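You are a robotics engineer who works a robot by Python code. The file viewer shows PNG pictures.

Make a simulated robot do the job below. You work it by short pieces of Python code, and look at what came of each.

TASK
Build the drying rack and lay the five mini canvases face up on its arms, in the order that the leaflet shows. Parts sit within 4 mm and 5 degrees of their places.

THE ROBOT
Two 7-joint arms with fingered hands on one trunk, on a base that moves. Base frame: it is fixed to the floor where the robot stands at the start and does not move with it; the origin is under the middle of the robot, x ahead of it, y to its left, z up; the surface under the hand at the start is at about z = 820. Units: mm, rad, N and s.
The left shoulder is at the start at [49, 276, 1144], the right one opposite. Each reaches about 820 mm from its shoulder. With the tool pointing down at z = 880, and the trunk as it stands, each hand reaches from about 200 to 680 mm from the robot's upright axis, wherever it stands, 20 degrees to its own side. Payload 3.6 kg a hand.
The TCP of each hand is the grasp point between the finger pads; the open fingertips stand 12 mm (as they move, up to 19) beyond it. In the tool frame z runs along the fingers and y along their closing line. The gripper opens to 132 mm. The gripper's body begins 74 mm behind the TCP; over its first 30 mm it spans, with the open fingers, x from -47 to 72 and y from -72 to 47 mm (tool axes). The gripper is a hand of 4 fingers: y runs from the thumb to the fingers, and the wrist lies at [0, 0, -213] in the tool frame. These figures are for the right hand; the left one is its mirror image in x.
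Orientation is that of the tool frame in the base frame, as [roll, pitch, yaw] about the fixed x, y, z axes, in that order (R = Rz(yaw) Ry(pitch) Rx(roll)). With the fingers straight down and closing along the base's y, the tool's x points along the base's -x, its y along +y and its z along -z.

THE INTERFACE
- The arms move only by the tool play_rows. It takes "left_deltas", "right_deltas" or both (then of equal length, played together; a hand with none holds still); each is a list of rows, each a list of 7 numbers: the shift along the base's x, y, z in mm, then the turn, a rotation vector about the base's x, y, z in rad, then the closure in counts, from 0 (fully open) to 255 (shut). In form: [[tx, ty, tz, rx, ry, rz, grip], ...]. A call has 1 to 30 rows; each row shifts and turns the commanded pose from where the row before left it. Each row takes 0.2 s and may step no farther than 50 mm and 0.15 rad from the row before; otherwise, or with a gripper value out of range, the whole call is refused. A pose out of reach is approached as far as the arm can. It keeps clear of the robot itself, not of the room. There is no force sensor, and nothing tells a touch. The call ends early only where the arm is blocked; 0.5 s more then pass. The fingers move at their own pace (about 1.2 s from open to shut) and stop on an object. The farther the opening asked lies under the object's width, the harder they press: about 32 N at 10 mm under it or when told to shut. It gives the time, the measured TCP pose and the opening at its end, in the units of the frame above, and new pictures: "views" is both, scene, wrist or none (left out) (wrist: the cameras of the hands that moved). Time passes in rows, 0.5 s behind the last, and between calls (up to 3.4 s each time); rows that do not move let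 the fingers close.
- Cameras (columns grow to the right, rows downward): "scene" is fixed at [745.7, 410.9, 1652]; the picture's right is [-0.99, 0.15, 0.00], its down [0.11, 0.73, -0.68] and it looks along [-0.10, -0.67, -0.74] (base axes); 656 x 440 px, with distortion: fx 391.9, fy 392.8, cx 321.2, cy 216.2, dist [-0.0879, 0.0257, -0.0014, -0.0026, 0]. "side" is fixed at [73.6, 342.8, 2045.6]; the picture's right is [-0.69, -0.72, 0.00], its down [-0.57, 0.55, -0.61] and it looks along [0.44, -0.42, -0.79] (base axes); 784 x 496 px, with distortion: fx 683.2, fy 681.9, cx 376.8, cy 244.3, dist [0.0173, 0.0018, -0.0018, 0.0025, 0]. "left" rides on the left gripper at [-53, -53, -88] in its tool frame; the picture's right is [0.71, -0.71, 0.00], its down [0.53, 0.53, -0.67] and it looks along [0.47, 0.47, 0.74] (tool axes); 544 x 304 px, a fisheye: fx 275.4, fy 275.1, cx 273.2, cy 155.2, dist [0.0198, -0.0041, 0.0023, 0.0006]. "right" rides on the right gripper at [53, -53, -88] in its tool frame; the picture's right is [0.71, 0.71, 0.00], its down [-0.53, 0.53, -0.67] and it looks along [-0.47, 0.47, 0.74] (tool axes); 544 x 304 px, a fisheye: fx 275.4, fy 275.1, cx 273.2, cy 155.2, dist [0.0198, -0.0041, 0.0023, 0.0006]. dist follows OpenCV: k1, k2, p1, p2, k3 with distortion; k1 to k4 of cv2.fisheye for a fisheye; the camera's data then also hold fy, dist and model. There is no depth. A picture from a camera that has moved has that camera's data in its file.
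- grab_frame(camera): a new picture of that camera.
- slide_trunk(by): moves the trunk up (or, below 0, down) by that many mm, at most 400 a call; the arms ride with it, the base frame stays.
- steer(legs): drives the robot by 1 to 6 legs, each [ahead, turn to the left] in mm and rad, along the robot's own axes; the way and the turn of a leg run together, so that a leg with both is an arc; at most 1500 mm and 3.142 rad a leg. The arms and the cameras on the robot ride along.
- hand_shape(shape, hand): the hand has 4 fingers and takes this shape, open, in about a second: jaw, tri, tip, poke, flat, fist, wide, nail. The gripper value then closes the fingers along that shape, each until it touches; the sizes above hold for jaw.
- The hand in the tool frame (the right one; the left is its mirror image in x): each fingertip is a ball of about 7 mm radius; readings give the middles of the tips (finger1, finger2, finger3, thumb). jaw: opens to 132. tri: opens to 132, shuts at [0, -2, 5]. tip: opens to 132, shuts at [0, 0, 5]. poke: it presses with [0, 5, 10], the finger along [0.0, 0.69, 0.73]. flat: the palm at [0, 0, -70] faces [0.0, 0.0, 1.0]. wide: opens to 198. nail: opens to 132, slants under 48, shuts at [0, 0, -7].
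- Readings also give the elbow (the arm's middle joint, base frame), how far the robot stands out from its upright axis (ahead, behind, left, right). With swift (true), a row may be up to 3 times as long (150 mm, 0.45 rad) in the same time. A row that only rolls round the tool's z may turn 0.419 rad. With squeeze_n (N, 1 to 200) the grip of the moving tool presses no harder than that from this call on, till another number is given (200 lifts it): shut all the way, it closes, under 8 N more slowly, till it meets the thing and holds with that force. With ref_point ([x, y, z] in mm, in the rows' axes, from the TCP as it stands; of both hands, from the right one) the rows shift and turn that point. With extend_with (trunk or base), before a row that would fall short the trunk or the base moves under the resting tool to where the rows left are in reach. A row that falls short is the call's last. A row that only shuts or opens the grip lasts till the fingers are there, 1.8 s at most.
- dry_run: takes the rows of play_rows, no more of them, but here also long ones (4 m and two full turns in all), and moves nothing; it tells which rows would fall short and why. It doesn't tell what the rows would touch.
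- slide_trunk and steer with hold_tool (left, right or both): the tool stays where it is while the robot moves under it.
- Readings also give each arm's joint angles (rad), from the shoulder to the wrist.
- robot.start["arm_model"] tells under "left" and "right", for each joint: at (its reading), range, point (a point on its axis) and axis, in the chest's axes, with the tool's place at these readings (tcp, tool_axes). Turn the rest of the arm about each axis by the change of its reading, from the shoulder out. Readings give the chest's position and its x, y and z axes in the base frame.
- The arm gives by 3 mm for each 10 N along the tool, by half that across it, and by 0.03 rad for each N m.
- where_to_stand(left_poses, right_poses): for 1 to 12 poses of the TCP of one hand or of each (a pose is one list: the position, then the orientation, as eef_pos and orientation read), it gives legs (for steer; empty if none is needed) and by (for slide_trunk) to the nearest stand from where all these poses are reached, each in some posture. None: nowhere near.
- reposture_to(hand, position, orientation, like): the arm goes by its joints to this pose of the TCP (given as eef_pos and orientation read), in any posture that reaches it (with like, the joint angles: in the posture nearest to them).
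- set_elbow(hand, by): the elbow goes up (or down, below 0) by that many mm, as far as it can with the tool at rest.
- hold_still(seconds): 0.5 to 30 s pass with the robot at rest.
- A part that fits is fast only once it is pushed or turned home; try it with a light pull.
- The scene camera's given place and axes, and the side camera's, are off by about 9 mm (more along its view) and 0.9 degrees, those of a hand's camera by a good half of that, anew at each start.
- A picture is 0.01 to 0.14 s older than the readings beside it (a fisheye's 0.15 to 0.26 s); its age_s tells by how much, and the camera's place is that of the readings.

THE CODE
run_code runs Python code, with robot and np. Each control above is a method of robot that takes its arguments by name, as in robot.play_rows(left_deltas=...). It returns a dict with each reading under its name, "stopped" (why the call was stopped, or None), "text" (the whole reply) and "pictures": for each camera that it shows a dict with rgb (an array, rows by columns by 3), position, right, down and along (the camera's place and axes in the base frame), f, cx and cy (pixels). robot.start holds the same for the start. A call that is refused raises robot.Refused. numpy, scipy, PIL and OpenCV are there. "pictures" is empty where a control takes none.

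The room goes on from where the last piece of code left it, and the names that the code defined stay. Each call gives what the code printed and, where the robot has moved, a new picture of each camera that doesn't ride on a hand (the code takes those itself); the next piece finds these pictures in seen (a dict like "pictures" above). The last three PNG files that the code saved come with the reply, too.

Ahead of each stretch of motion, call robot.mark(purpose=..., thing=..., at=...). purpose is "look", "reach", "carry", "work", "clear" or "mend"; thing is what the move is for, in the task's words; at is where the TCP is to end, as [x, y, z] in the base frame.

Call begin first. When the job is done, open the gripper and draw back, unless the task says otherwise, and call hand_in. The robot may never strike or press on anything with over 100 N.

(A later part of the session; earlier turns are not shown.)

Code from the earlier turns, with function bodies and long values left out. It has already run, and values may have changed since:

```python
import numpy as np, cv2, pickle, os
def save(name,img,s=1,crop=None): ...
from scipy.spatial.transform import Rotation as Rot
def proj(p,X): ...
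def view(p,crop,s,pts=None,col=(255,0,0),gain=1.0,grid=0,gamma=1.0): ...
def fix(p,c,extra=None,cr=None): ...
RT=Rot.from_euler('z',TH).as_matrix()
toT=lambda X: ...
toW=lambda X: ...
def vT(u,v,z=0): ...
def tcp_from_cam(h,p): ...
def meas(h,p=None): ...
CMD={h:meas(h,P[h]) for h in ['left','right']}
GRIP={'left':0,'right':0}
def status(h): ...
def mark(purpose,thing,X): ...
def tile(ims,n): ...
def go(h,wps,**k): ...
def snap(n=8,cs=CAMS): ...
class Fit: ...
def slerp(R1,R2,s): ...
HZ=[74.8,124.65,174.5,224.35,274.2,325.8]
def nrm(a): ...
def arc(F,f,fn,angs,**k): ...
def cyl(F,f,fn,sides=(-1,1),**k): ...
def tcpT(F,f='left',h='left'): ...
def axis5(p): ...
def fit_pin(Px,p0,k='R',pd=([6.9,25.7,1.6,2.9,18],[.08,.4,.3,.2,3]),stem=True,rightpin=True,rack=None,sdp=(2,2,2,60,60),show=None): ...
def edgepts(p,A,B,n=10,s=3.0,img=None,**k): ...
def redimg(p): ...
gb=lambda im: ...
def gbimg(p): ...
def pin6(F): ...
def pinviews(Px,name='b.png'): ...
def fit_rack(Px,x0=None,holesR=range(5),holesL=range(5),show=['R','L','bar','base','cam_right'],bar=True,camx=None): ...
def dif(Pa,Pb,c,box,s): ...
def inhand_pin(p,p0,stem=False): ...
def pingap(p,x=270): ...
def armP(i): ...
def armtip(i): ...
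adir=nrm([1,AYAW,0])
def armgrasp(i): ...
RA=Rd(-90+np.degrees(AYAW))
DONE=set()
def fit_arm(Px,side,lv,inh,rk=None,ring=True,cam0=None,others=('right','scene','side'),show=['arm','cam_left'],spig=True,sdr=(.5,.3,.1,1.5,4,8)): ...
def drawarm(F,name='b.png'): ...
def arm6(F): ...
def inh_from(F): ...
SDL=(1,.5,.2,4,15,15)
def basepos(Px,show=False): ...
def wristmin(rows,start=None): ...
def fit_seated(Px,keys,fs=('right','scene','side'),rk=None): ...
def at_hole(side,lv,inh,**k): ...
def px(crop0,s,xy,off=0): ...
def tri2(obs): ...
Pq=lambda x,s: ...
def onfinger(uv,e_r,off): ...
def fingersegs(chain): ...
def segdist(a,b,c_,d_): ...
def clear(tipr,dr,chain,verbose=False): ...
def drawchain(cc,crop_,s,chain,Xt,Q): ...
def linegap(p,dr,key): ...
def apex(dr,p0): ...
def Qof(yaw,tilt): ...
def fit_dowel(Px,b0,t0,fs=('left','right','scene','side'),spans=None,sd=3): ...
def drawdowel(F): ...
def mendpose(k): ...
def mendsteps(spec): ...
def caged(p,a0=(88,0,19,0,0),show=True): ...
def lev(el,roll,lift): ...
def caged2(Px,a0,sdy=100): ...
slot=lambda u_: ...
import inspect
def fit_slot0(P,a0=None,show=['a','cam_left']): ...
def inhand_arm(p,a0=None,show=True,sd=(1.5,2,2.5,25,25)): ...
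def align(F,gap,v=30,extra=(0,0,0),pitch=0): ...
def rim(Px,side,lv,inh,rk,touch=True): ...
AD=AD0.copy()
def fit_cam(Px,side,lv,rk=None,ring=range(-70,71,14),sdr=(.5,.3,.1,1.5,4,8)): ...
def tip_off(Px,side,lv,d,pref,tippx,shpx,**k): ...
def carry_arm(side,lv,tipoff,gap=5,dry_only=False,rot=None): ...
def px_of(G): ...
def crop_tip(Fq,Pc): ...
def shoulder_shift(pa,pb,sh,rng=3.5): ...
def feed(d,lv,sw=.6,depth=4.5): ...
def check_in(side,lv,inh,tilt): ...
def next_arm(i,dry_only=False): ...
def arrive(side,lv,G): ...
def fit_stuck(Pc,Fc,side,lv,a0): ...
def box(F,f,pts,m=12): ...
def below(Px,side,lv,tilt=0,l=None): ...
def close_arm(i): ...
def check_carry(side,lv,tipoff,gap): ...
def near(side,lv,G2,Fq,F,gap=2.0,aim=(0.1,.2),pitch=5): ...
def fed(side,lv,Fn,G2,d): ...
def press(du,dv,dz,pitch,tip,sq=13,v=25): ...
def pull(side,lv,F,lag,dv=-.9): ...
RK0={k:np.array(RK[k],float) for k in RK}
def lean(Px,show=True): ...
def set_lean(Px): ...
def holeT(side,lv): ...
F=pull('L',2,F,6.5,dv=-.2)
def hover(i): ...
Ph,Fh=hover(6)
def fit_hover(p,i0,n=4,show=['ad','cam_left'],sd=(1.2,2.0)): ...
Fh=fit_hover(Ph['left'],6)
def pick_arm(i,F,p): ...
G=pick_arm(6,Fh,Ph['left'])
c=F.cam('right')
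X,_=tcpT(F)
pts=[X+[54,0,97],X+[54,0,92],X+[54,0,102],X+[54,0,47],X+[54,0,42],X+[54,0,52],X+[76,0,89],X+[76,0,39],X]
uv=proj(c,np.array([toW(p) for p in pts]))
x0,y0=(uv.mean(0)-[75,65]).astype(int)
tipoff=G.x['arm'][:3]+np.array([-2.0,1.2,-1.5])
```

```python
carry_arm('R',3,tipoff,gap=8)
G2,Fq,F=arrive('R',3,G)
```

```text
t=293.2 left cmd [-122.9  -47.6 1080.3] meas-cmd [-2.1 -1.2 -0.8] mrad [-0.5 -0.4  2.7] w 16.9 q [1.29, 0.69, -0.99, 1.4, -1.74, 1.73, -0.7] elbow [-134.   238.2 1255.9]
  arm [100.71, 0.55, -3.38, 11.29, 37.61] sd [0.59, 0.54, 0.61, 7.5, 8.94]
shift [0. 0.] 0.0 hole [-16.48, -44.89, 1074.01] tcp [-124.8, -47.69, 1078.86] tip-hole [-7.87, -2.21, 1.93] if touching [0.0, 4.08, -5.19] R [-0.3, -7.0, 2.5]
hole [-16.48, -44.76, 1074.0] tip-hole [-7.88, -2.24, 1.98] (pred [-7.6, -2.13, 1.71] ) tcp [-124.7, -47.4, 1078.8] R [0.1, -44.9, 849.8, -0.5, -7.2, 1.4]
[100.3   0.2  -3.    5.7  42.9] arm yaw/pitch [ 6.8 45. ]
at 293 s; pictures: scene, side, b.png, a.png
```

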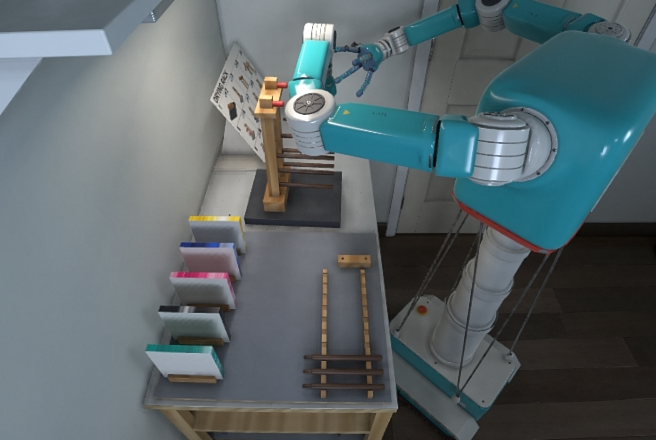

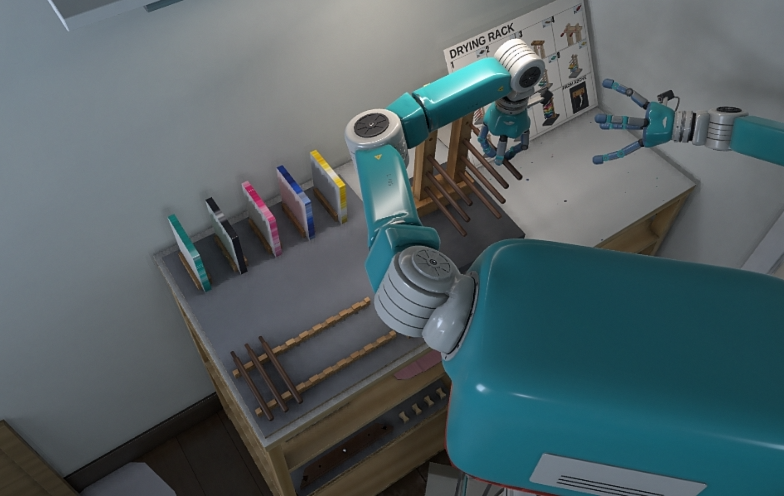

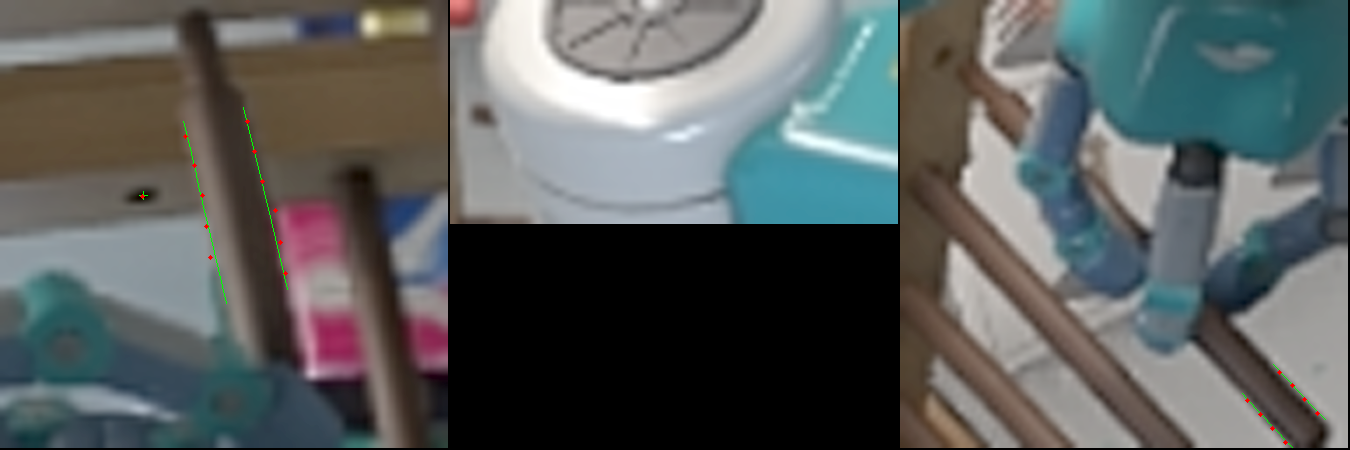

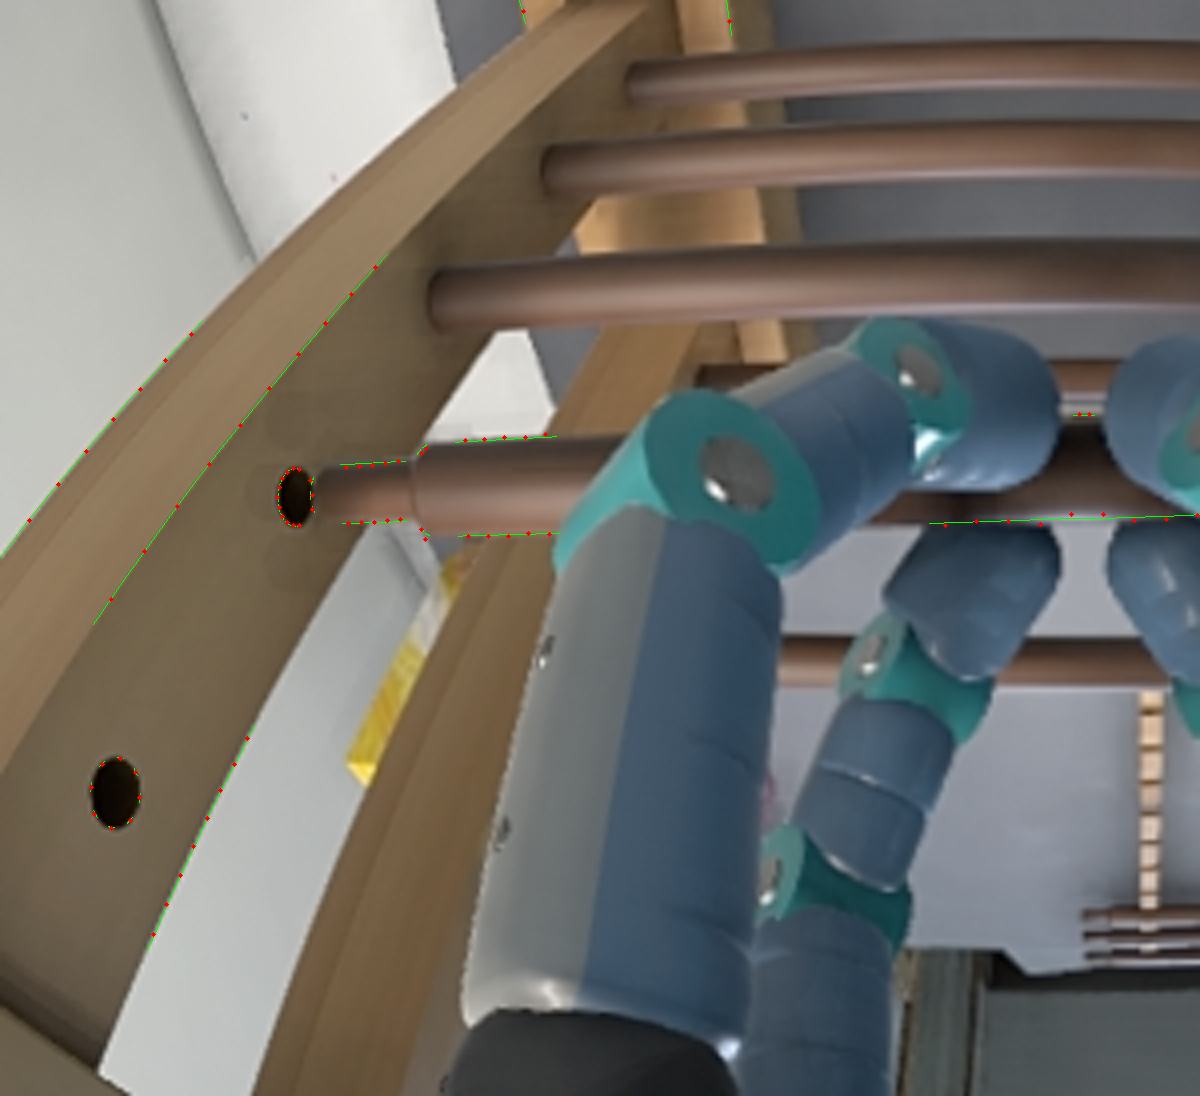

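```python
Pc=F.P; G2=inhand_arm(Pc['left'],a0=inh_from(F),sd=(2,2,2,25,25)); G2.p=Pc['left']; TP,SP=px_of(G2)
F=fit_arm(Pc,'R',3,G2.x['arm'],ring=range(-100,101,20),show=[]); F.P=Pc; print(inh_from(F).round(1),F.x['arm'][3:].round(1))
Fq=tip_off(Pc,'R',3,100.4,G2.p,TP,SP,ring=range(-100,101,20))
NEAR_SRC=inspect.getsource(near).replace("a6[4]*.7","a6[4]*kp").replace("pitch=5)","pitch=5,kp=.7)"); exec(NEAR_SRC)
Fn=near('R',3,G2,Fq,F,gap=2.3,aim=(-.3,.6),pitch=0,kp=.95)
```

```text
arm [100.16, 0.02, -2.78, 3.78, 45.9] sd [0.6, 0.54, 0.62, 7.46, 8.83]
hole [-16.49, -44.8, 1074.0] tip-hole [-8.02, -2.37, 2.11] (pred [-8.14, -2.62, 2.3] ) tcp [-124.7, -47.4, 1078.8] R [0.1, -44.9, 849.8, -0.5, -7.3, 1.5]
[100.2   0.1  -2.9   4.   44.5] [ 5.2 46.7]
shift [0. 0.] 0.0 hole [-16.48, -44.89, 1074.01] tcp [-124.8, -47.69, 1078.86] tip-hole [-7.92, -2.34, 2.07] if touching [0.0, 3.98, -5.09] R [-0.3, -7.0, 2.5]
t=294.4 left cmd [-116.9  -45.2 1083.1] meas-cmd [-1.1 -0.4 -1.2] mrad [ 0.1 -4.8  0.3] w 16.4 q [1.29, 0.7, -0.98, 1.36, -1.71, 1.74, -0.75] elbow [-129.2  239.9 1253.6]
shift [1.7 0.3] 0.145 hole [-16.54, -45.08, 1074.01] tcp [-118.87, -45.16, 1081.05] tip-hole [-2.35, 0.85, -0.42] if touching [0.0, 2.8, -2.73] R [0.3, -6.8, 3.4]
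crescent px [6.7, 6.6, 6.6, 6.7, 7.3] D 100.19
at 294 s; pictures: scene, side, c.png
```

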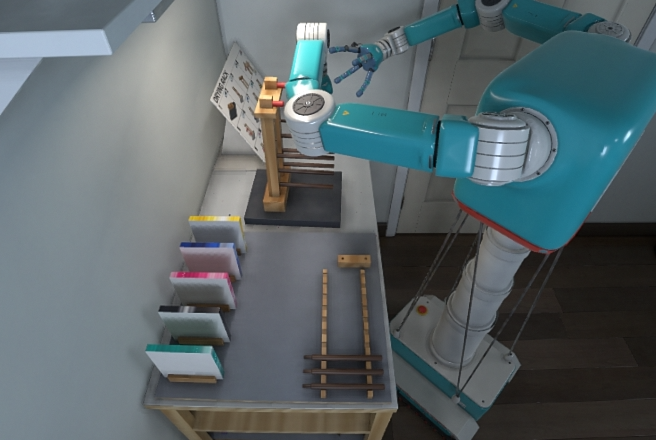

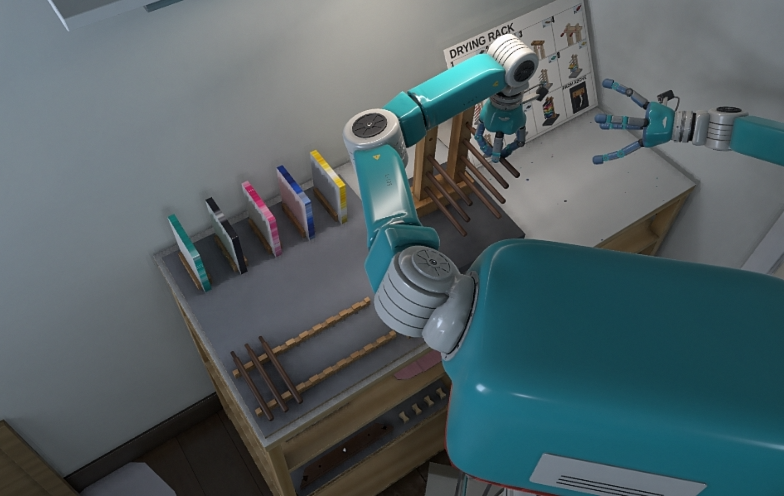

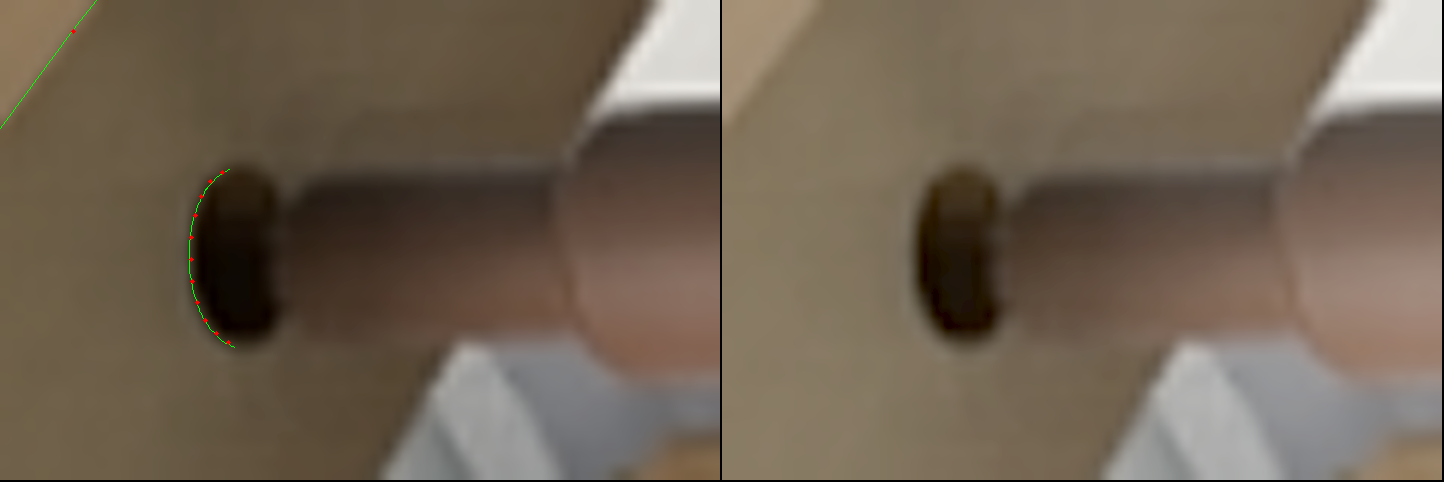

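```python
Pc=Fn.P; G3=inhand_arm(Pc['left'],a0=G2.x['arm'],sd=(2,2,2,25,25)); G3.p=Pc['left']; print(px_of(G2),px_of(G3))
F3=fit_arm(Pc,'R',3,G3.x['arm'],ring=range(-80,81,16),show=[]); print(inh_from(F3).round(1),F3.x['arm'][3:].round(1))
save('a.png',tile([G.draw('left',(60,100,440,200),4),G2.draw('left',(60,100,440,200),4),G3.draw('left',(60,100,440,200),4)],1))
```

```text
arm [103.05, 0.52, -2.86, 30.62, 31.02] sd [0.75, 0.61, 0.7, 9.45, 11.36]
(array([ 80.5, 153.2]), array([108., 152.])) (array([ 77.1, 153.9]), array([103.4, 152.3]))
hole [-16.63, -45.16, 1074.01] tip-hole [1.69, 1.32, -0.61] (pred [0.62, 0.42, 0.29] ) tcp [-119.0, -45.3, 1081.0] R [-0.1, -45.0, 849.8, 0.5, -7.0, 3.9]
[104.2   1.5  -3.7  24.3  45.2] [23.8  7.8]
at 294 s; pictures: a.png
```

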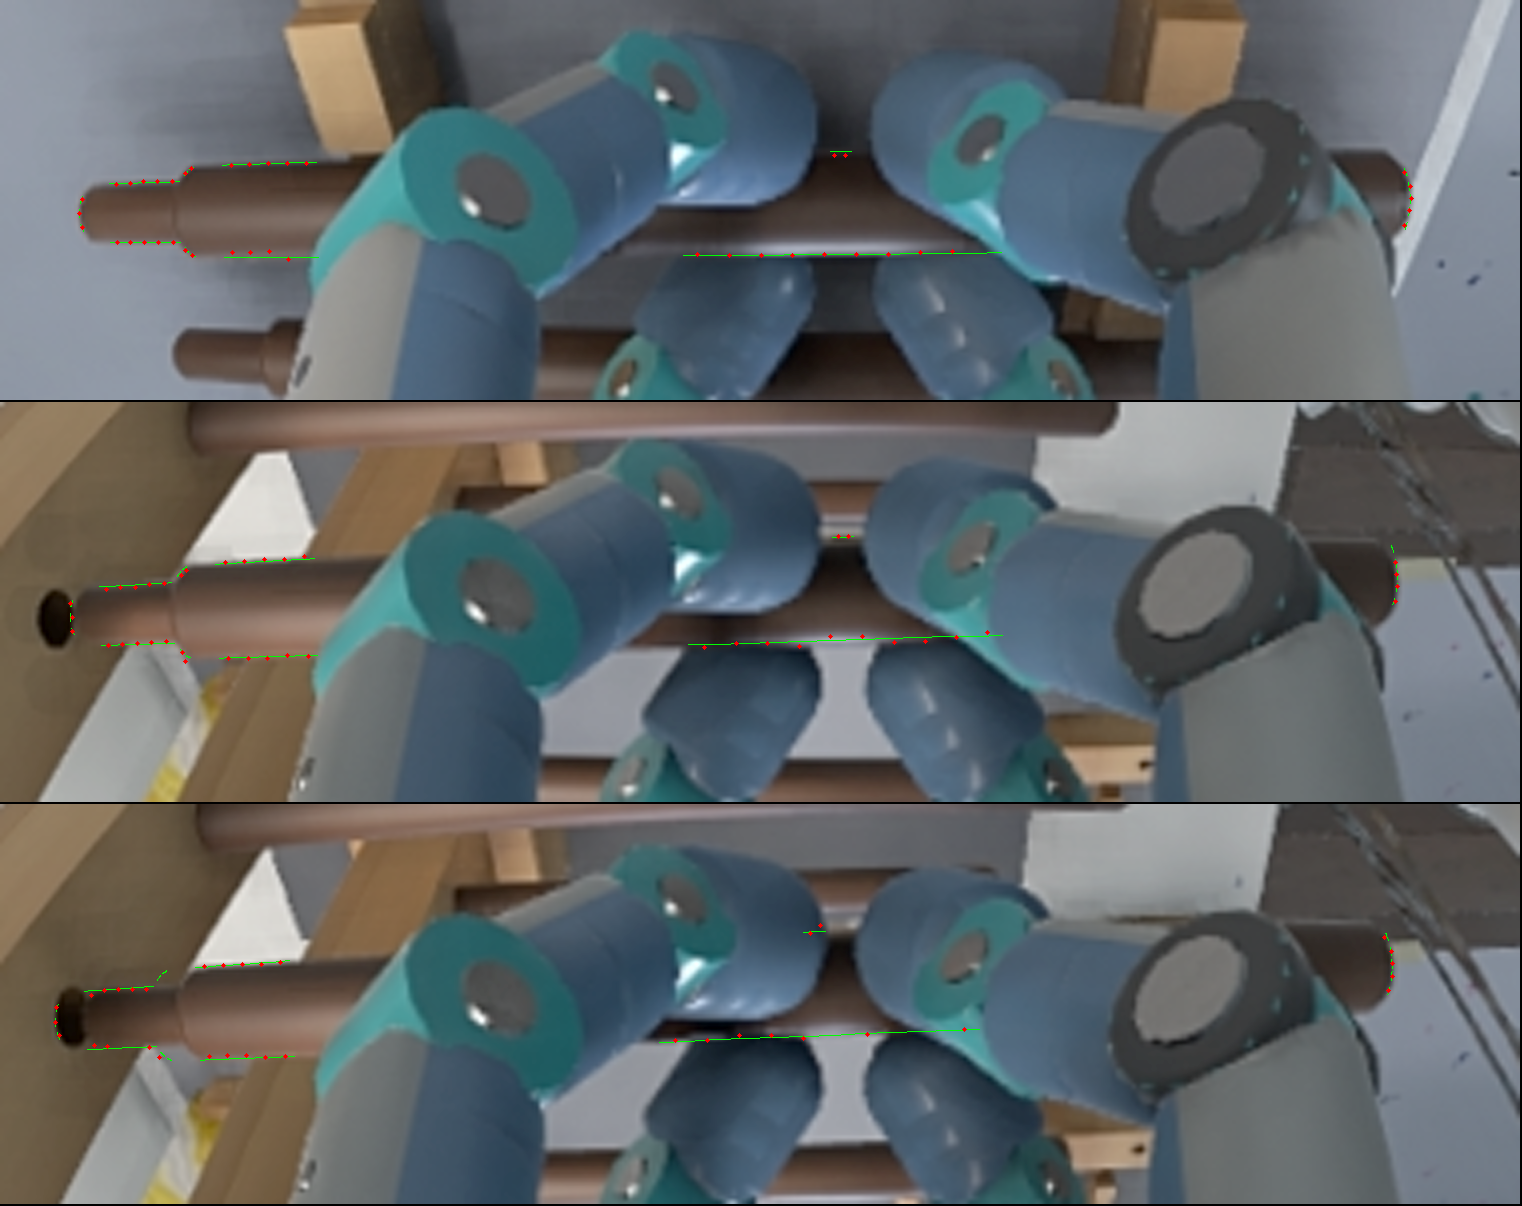

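```python
def feed(d,lv,sw=.6,depth=4.5,k=1,**kw):
    X0,R0=CMD['left']; s=np.array([0,-.63,.77])*sw; a=-np.asarray(d,float); win=min(1.5+lv,3.5)
    mark('work','an arm',X0+vT(*(a+[18,0,0])))
    go('left',[(X0+vT(*(a+s-[.3,0,0])),R0,255,6*k),(X0+vT(*(a-s+[win,0,.2])),R0,255,4.5*k),(X0+vT(*(a+[max(depth,win+2)+1,0,.1])),R0,255,10*k)],**kw); status('left')
feed([-2.5,1.25,-1.3],3,sw=.85,depth=7,k=1.3,squeeze_n=5)
Pc=snap(8); TP,SP=px_of(G2); Fq=tip_off(Pc,'R',3,99.9,G2.p,TP,SP,sdr=SDL); crop_tip(Fq,Pc); Fq.P=Pc
save('a.png',view(Pc['left'],(60,100,440,200),4))
```

```text
t=296.6 left cmd [-106.4  -46.5 1084.5] meas-cmd [-4.1  0.5  0.3] mrad [ 0.4  1.5 -0.7] w 15.9 q [1.3, 0.69, -0.98, 1.32, -1.7, 1.74, -0.79] elbow [-130.2  237.2 1257. ]
shift [ 2.2 -0.3] 0.147 hole [-13.17, -42.67, 1074.26] tcp [-110.1, -46.43, 1084.5] tip-hole [2.65, -3.35, 1.24] if touching [0.0, -5.58, 3.91] R [-6.0, 14.0, -3.2]
at 297 s; pictures: scene, side, c.png, a.png
```

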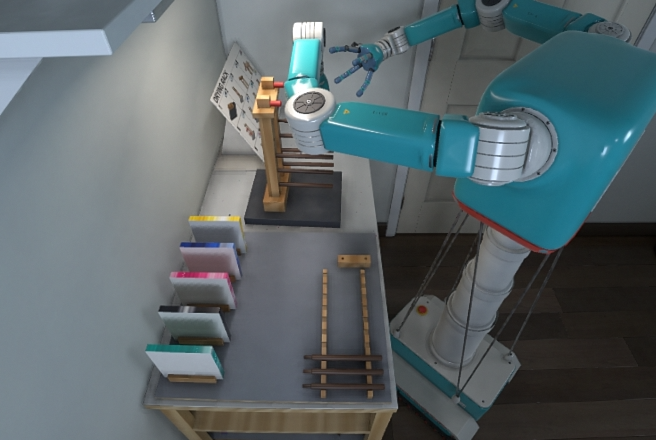

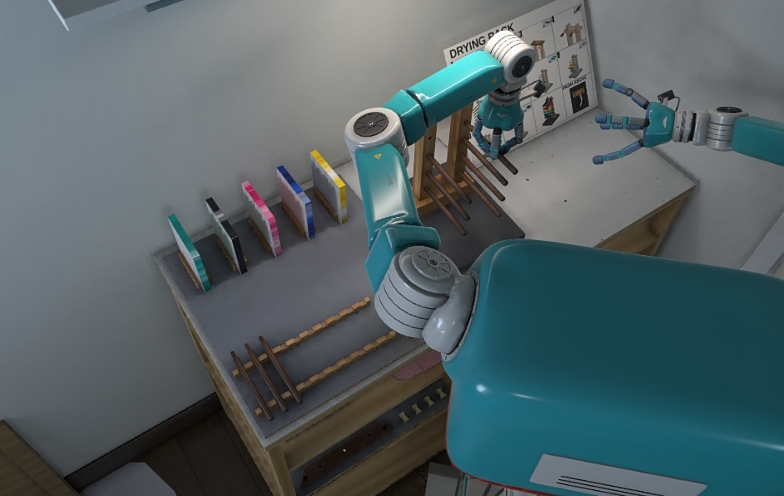

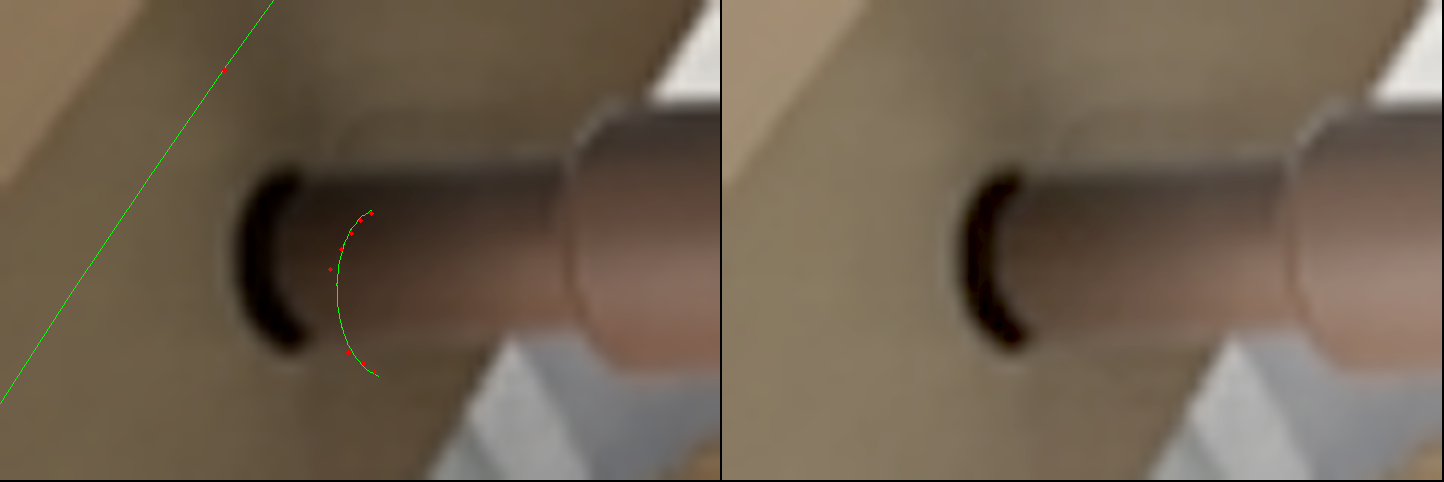

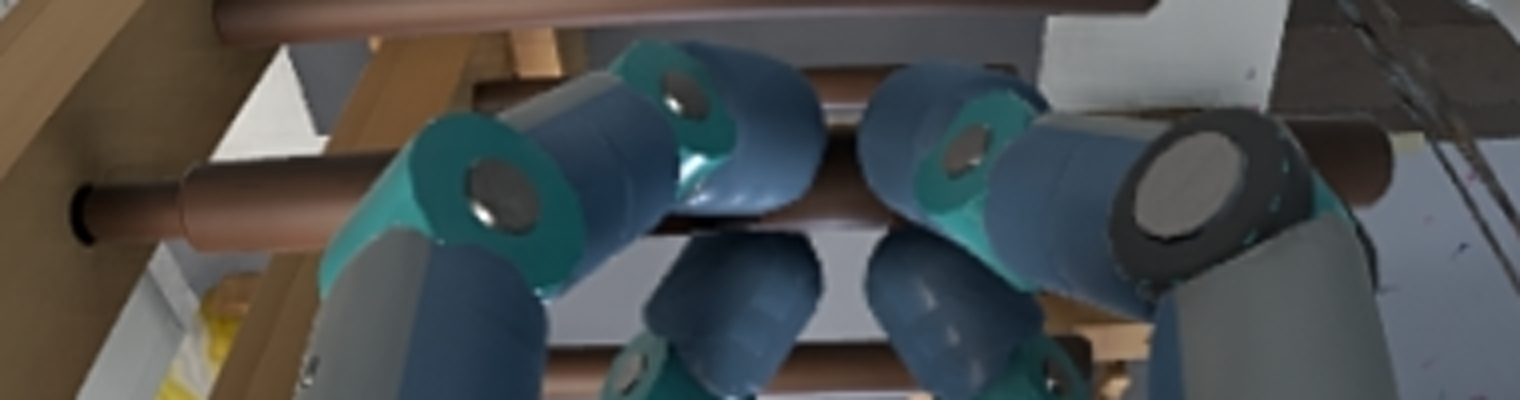

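```python
def tilted(t): return {k:RK0[k]+[0,0,0,0,t,0] for k in 'LR'}
def crescent(Fn,Pc):
    c=Fn.cam('left'); ringc=proj(c,toW(Fn.H))[0]; cp=toT(c['position']); e1=nrm((cp-Fn.H)*[0,1,1]); ringl=proj(c,toW(Fn.H+4*e1))[0]
    g=Pc['left']['rgb'].astype(np.float32).mean(2); xs=np.arange(ringl[0]+.6,ringl[0]+9,.1); out=[]
    for dy in (-4.5,-3,0,3,4.5):
        pr=np.array([cv2.getRectSubPix(g,(1,1),(float(x),float(ringc[1]+dy)))[0,0] for x in xs]); k0=pr.argmin(); gr=np.gradient(cv2.GaussianBlur(pr[None],(0,0),3)[0]); k=k0+gr[k0:k0+50].argmax(); out.append(xs[k]-ringl[0])
    print('crescent px',np.round(out,2).tolist()); return out
Fq=tip_off(Pc,'R',3,99.9,G2.p,TP,SP,sdr=SDL,rk=tilted(21)); crop_tip(Fq,Pc); crescent(Fq,Pc)
```

```text
shift [ 2.2 -0.3] 0.147 hole [-10.5, -44.7, 1074.41] tcp [-110.69, -45.22, 1082.7] tip-hole [-0.58, -0.09, -0.24] if touching [0.0, 0.4, -0.82] R [-1.4, 22.3, 3.2]
crescent px [4.3, 3.4, 3.4, 4.3, 5.3]
at 297 s; pictures: c.png
```

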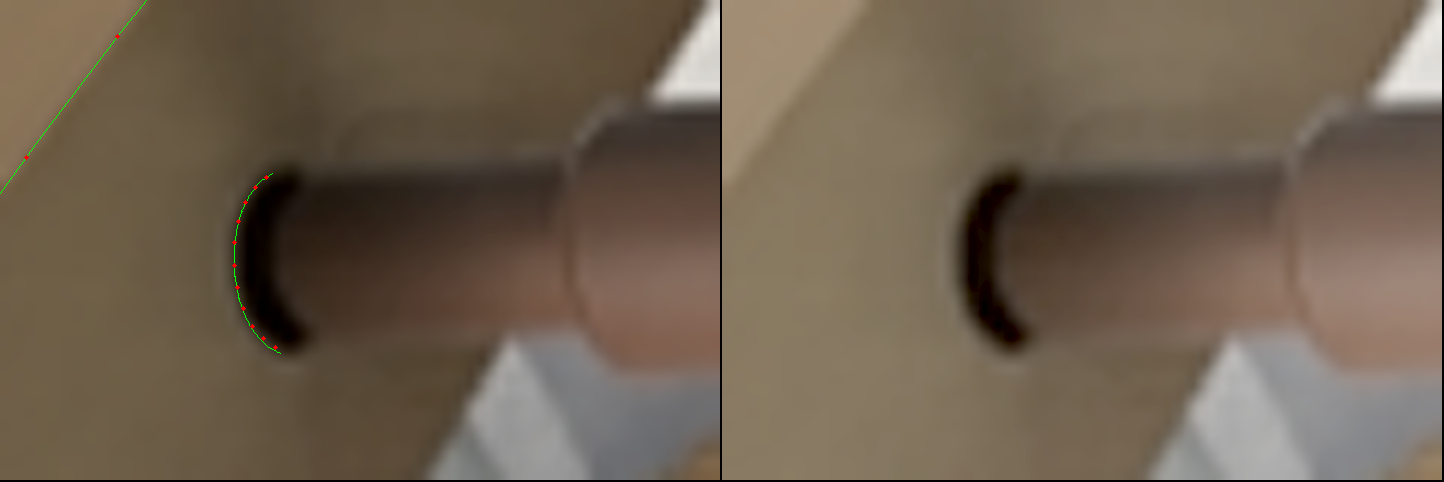

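```python
X0,R0=CMD['left']
go('left',[(X0+vT(-4.3,-.2,.1),R0,255,14),(X0+vT(-4.3,-1.8,2.2),R0,255,3.5)]); status('left')
Pc=snap(8); Fq=tip_off(Pc,'R',3,99.9,G2.p,TP,SP,sdr=SDL,rk=tilted(8)); crop_tip(Fq,Pc); Fq.P=Pc; crescent(Fq,Pc)
save('a.png',view(Pc['left'],(60,100,440,200),4))
```

```text
t=298.0 left cmd [-110.7  -48.3 1086.7] meas-cmd [-1.8 -0.1 -1.2] mrad [ 2.4 -0.5  1.7] w 15.9 q [1.3, 0.69, -0.98, 1.32, -1.7, 1.74, -0.78] elbow [-132.3  237.4 1258. ]
shift [ 1.7 -0.5] 0.15 hole [-14.23, -45.38, 1074.27] tcp [-112.41, -47.98, 1084.08] tip-hole [1.45, -2.15, 1.68] if touching [0.0, -3.37, 3.13] R [0.5, 6.0, 6.4]
crescent px [3.0, 2.0, 4.9, 5.8, 4.9]
at 298 s; pictures: scene, side, c.png, a.png
```

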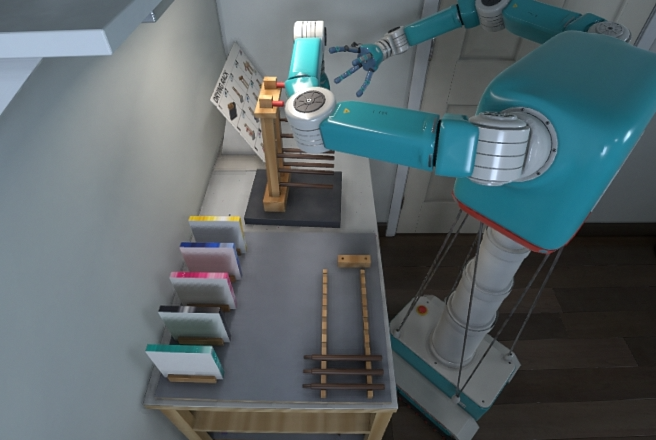

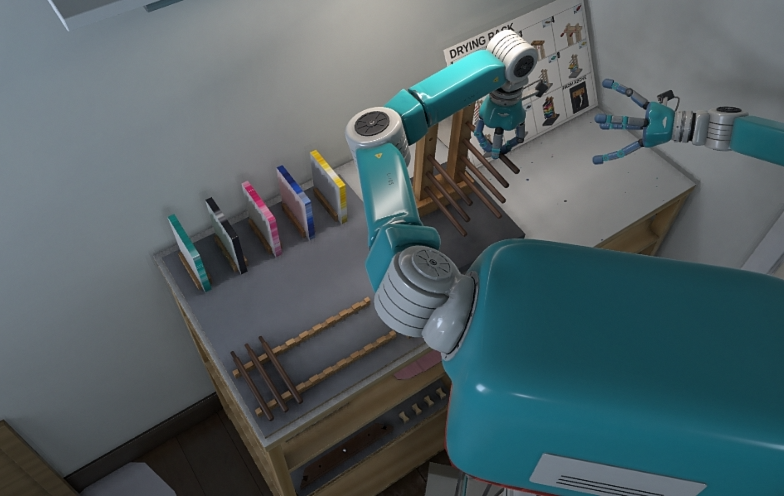

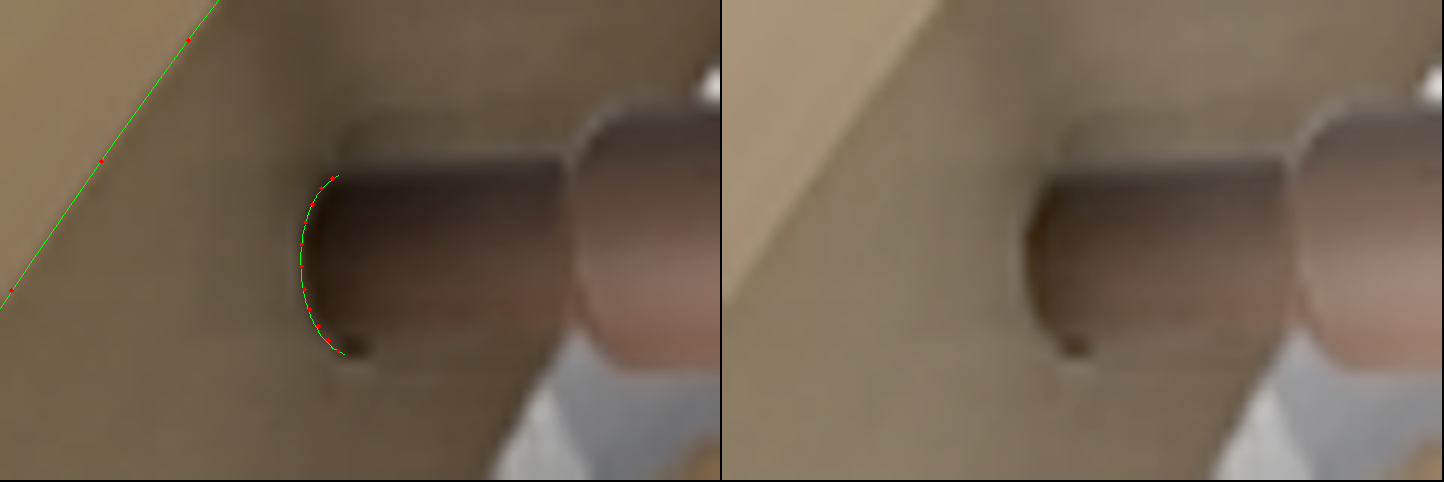

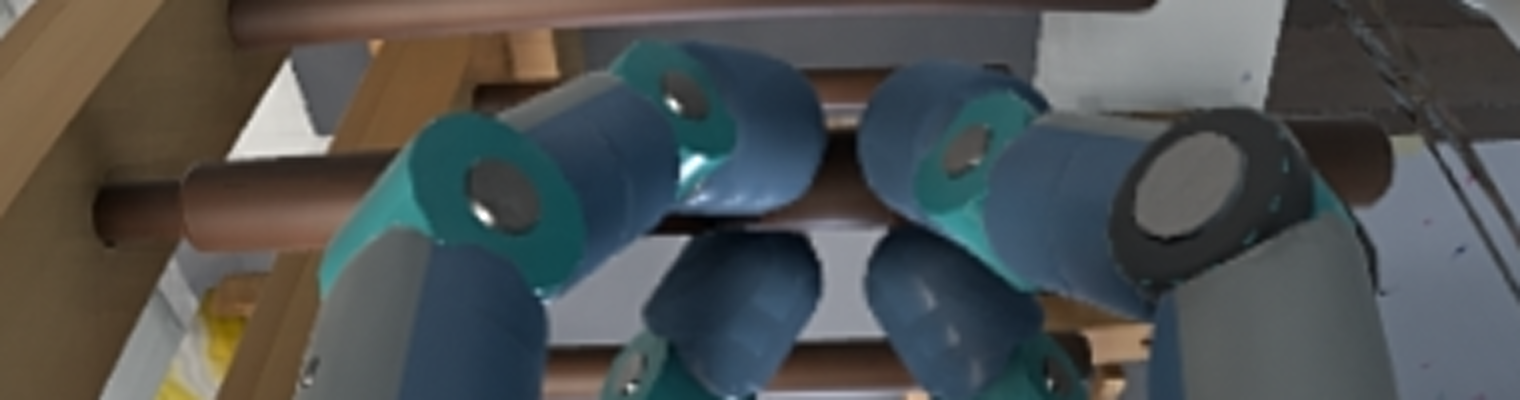

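```python
X0,R0=CMD['left']
Rn=RT@Rot.from_rotvec([0,.010,-.012]).as_matrix()@RT.T@R0
go('left',[(X0+vT(3.5,1.9,.3),slerp(R0,Rn,.6),255,10),(X0+vT(12,2.7,1.2),Rn,255,18)],squeeze_n=6); status('left')
Pc=snap(8); Fc=fit_cam(Pc,'R',3,rk=tilted(15),sdr=SDL,ring=False); X,_=tcpT(Fc); print(Fc.x['R'].round(1),Fc.H)
S=fit_stuck(Pc,Fc,'R',3,[11,5,-15]); print(X,S.Pq(S.s0),S.s0)
save('a.png',S.draw('left',(60,100,480,200),4))
```

```text
t=299.5 left cmd [ -98.7  -45.6 1087.9] meas-cmd [-1.1  0.  -1. ] mrad [ 0.9 -1.3  0.9] w 15.8 q [1.31, 0.69, -0.98, 1.27, -1.7, 1.74, -0.84] elbow [-132.4  236.3 1259.5]
[  0.4 -44.8 849.8  -2.6  21.4   0.2] [  -9.8  -44.2 1074.4]
  s [9.06, 2.67, -17.85] sd [0.38, 3.4, 3.92]
[-101.3  -45.1 1086.4] [-103.3  -44.5 1076.1] 102.55065660005538
at 300 s; pictures: scene, side, a.png
```

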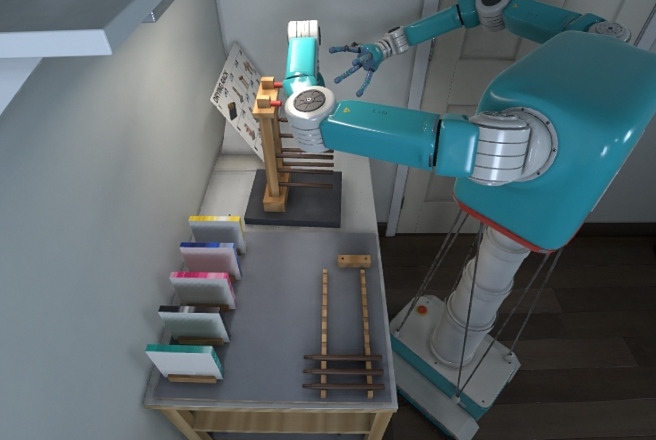

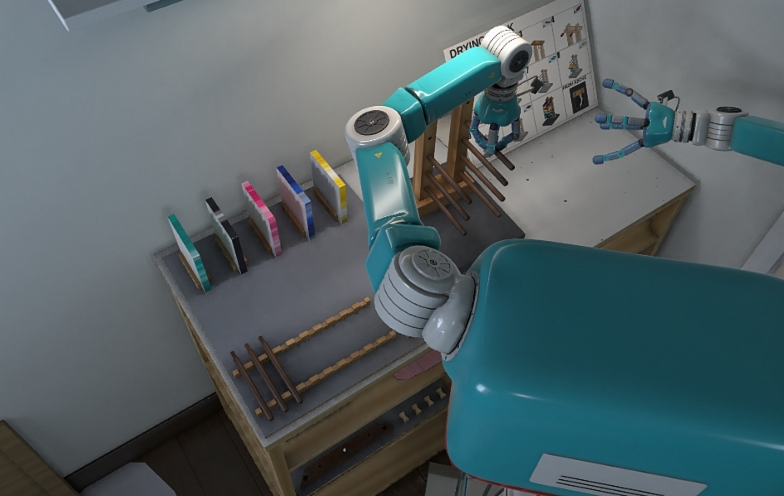

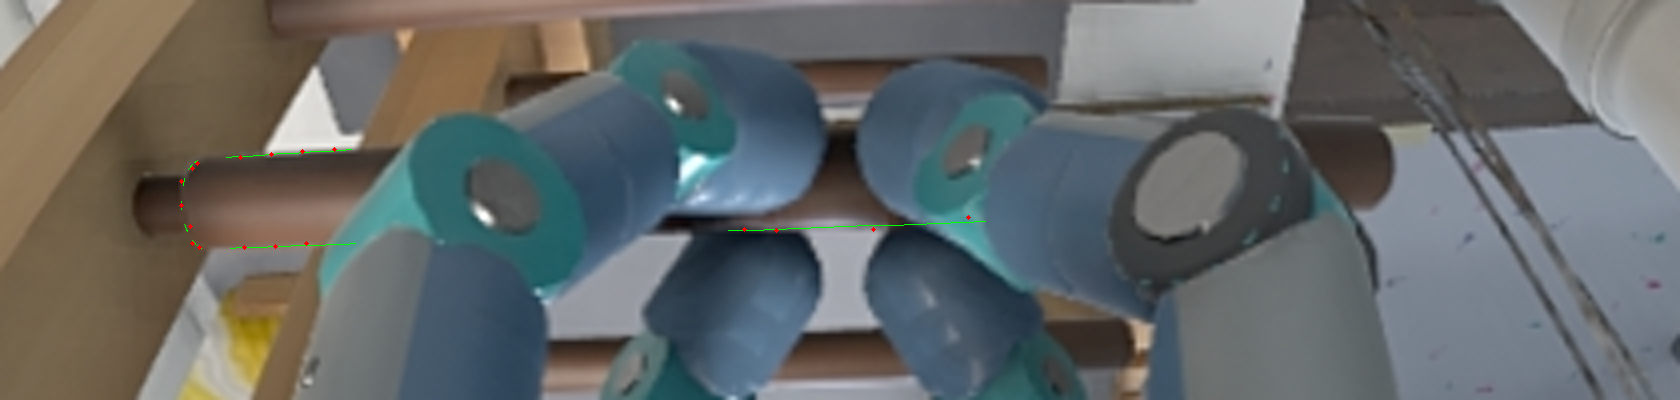

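```python
X0,R0=CMD['left']
go('left',[(X0+vT(14,.9,1.2),R0,255,22)],squeeze_n=8); status('left')
Pc=snap(8); Fc=fit_cam(Pc,'R',3,rk=tilted(21),sdr=SDL,ring=False); X,_=tcpT(Fc); print(Fc.x['R'].round(1),Fc.H)
S=fit_stuck(Pc,Fc,'R',3,[16,3,-15]); print(X,S.Pq(S.s0),S.s0, basepos(Pc).x['b'])
save('a.png',S.draw('left',(60,100,480,200),4))
```

```text
t=300.8 left cmd [ -84.7  -44.7 1089.1] meas-cmd [-6.1 -0.8 -0.8] mrad [ 2.1  4.9 -2.8] w 15.9 q [1.32, 0.69, -0.98, 1.22, -1.69, 1.74, -0.88] elbow [-133.6  235.4 1264.8]
[  0.2 -44.9 849.9  -2.5  22.1   1.5] [  -9.9  -44.3 1074.5]
  s [17.98, 8.03, -19.24] sd [0.37, 3.35, 3.85]
[ -91.8  -44.6 1086.6] [ -89.8  -44.9 1076.1] 97.94986529336666 [0.2 0.5 0.8]
at 301 s; pictures: scene, side, a.png
```

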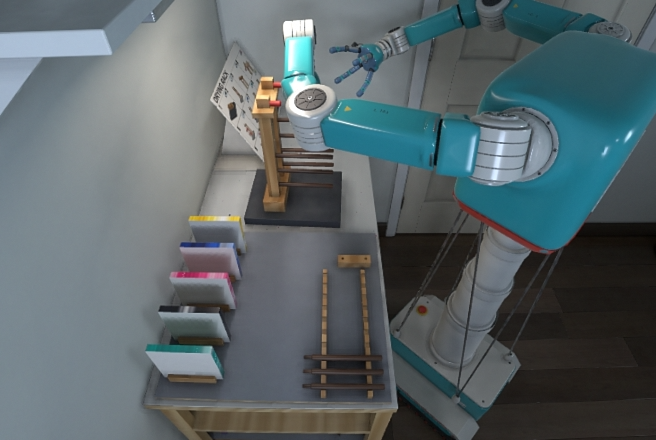

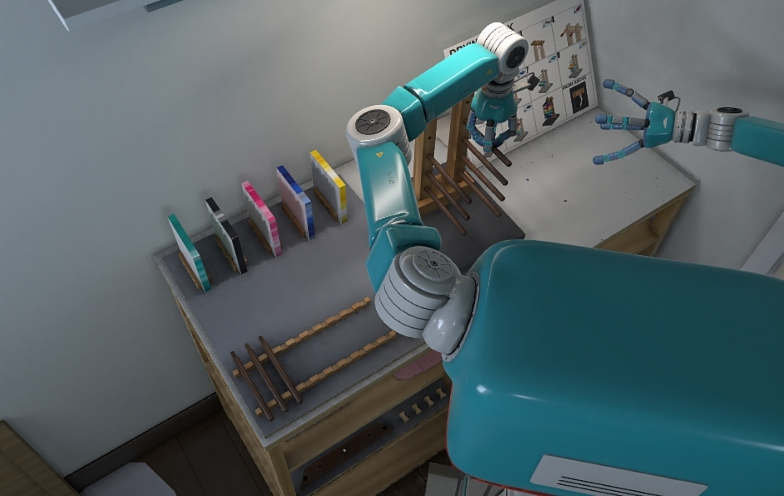

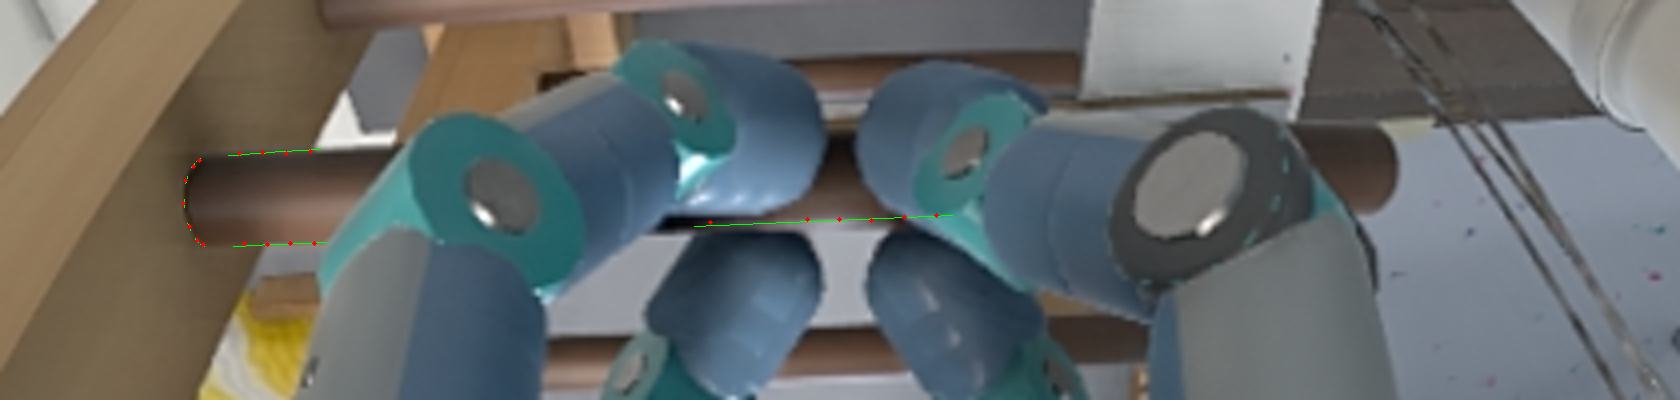

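```python
def stuck(side,lv,t,a0):
    Pc=snap(8); Fc=fit_cam(Pc,side,lv,rk=tilted(t),sdr=SDL,ring=False); X,_=tcpT(Fc); S=fit_stuck(Pc,Fc,side,lv,a0)
    print('post',Fc.x[side].round(1).tolist(),'hole',Fc.H.round(1).tolist(),'tcp',X.round(1).tolist(),'arm at grip',S.Pq(S.s0).round(1).tolist(),'base',basepos(Pc).x['b'].round(1).tolist())
    save('a.png',S.draw('left',(60,100,480,200),4)); S.P=Pc; S.Fc=Fc; return S
def pull2(side,lv,lag,dv=-.9):
    X0,R0=CMD['left']; du=-(.040*HZ[lv]+lag+1.0)
    go('left',[(X0+vT(du,dv,-3.6),RT@Rot.from_rotvec([0,-.022,0]).as_matrix()@RT.T@R0,255)],v=25); status('left')
    return stuck(side,lv,-17,[18,3,17])
S=pull2('R',3,6.1)
```

```text
t=302.1 left cmd [-100.8  -45.6 1085.5] meas-cmd [ 1.4 -1.  -0.8] mrad [ 4.  -3.1  0.8] w 15.9 q [1.31, 0.7, -0.99, 1.3, -1.71, 1.74, -0.82] elbow [-131.8  239.  1259.2]
  s [18.08, 8.33, 15.33] sd [0.37, 3.35, 3.84]
post [0.2, -44.9, 849.9, -1.7, -14.4, 3.4] hole [-18.0, -44.6, 1074.0] tcp [-100.2, -45.2, 1083.8] arm at grip [-100.1, -45.2, 1072.9] base [0.2, 0.2, 1.6]
at 302 s; pictures: scene, side, a.png
```

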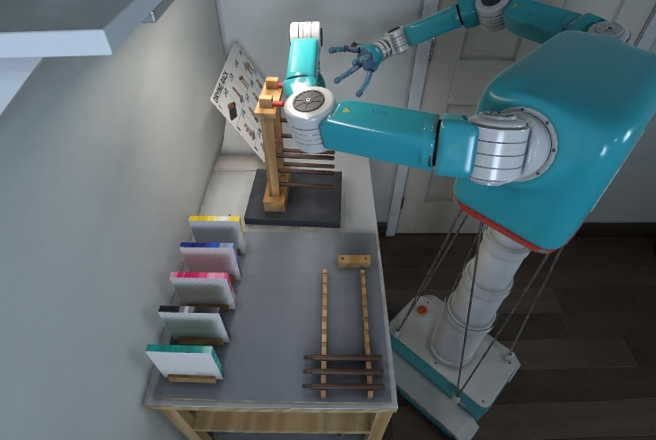

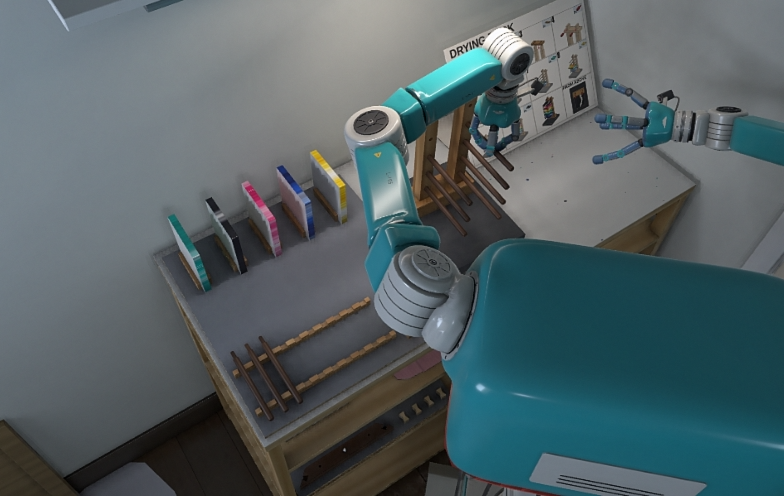

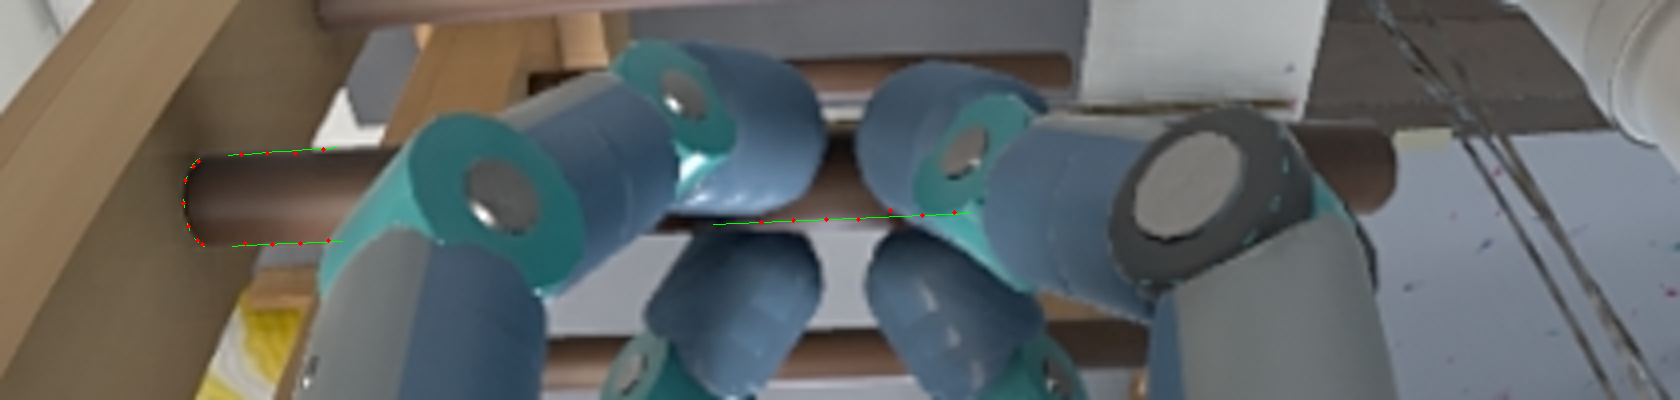

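```python
DONE.add(('R',3))
s=inspect.getsource(next_arm).replace("up=x0+[-3,0,31]","up=x0+[-9,0,31]").replace("up[0]-24","up[0]-28"); NEXT_SRC=s; exec(s)
Ph,Fh=hover(7)
Fs=fit_seated(Ph,[('R',2),('L',2),('R',3)])
```

```text
t=307.4 left cmd [-219.4  502.2  879.8] meas-cmd [-1.5 -0.4 -0.2] mrad [ 4.6  2.2 -1.3] w 26.9 q [0.07, 1.97, -1.39, 2.26, -2.42, 0.36, -0.61] elbow [-228.4  585.1 1371.5]
  ad [5.85, 3.88, 167.0, 18.3] sd [0.03, 0.06, 1.0, 0.4]
  cam_left [-1.01, 0.48, 0.4, 0.32, -0.22, -2.33] sd [0.52, 0.3, 0.39, 1.82, 1.88, 0.91]
tcp - grasp [-0.86, -0.4, 27.79] rot [3.6, 0.9, 0.3]
reading [-0.9 -0.9 28.8]
lean {'R': np.float64(-13.57062310945994), 'L': np.float64(-7.92425191618093)}
  R [0.25, -44.98, 849.86, -0.22, -14.3, 3.61] sd [0.62, 0.36, 0.17, 2.46, 3.21, 8.51]
  L [0.09, 45.02, 849.85, 0.51, -8.5, 0.64] sd [0.67, 0.37, 0.18, 2.98, 4.42, 13.05]
  R2 [0.5, -6.29, 17.7] sd [0.97, 9.43, 3.52]
  L2 [-0.01, -2.21, 5.63] sd [0.95, 14.42, 4.9]
  R3 [0.23, -2.01, 3.62] sd [1.03, 9.51, 3.31]
at 307 s; pictures: scene, side, a.png
```

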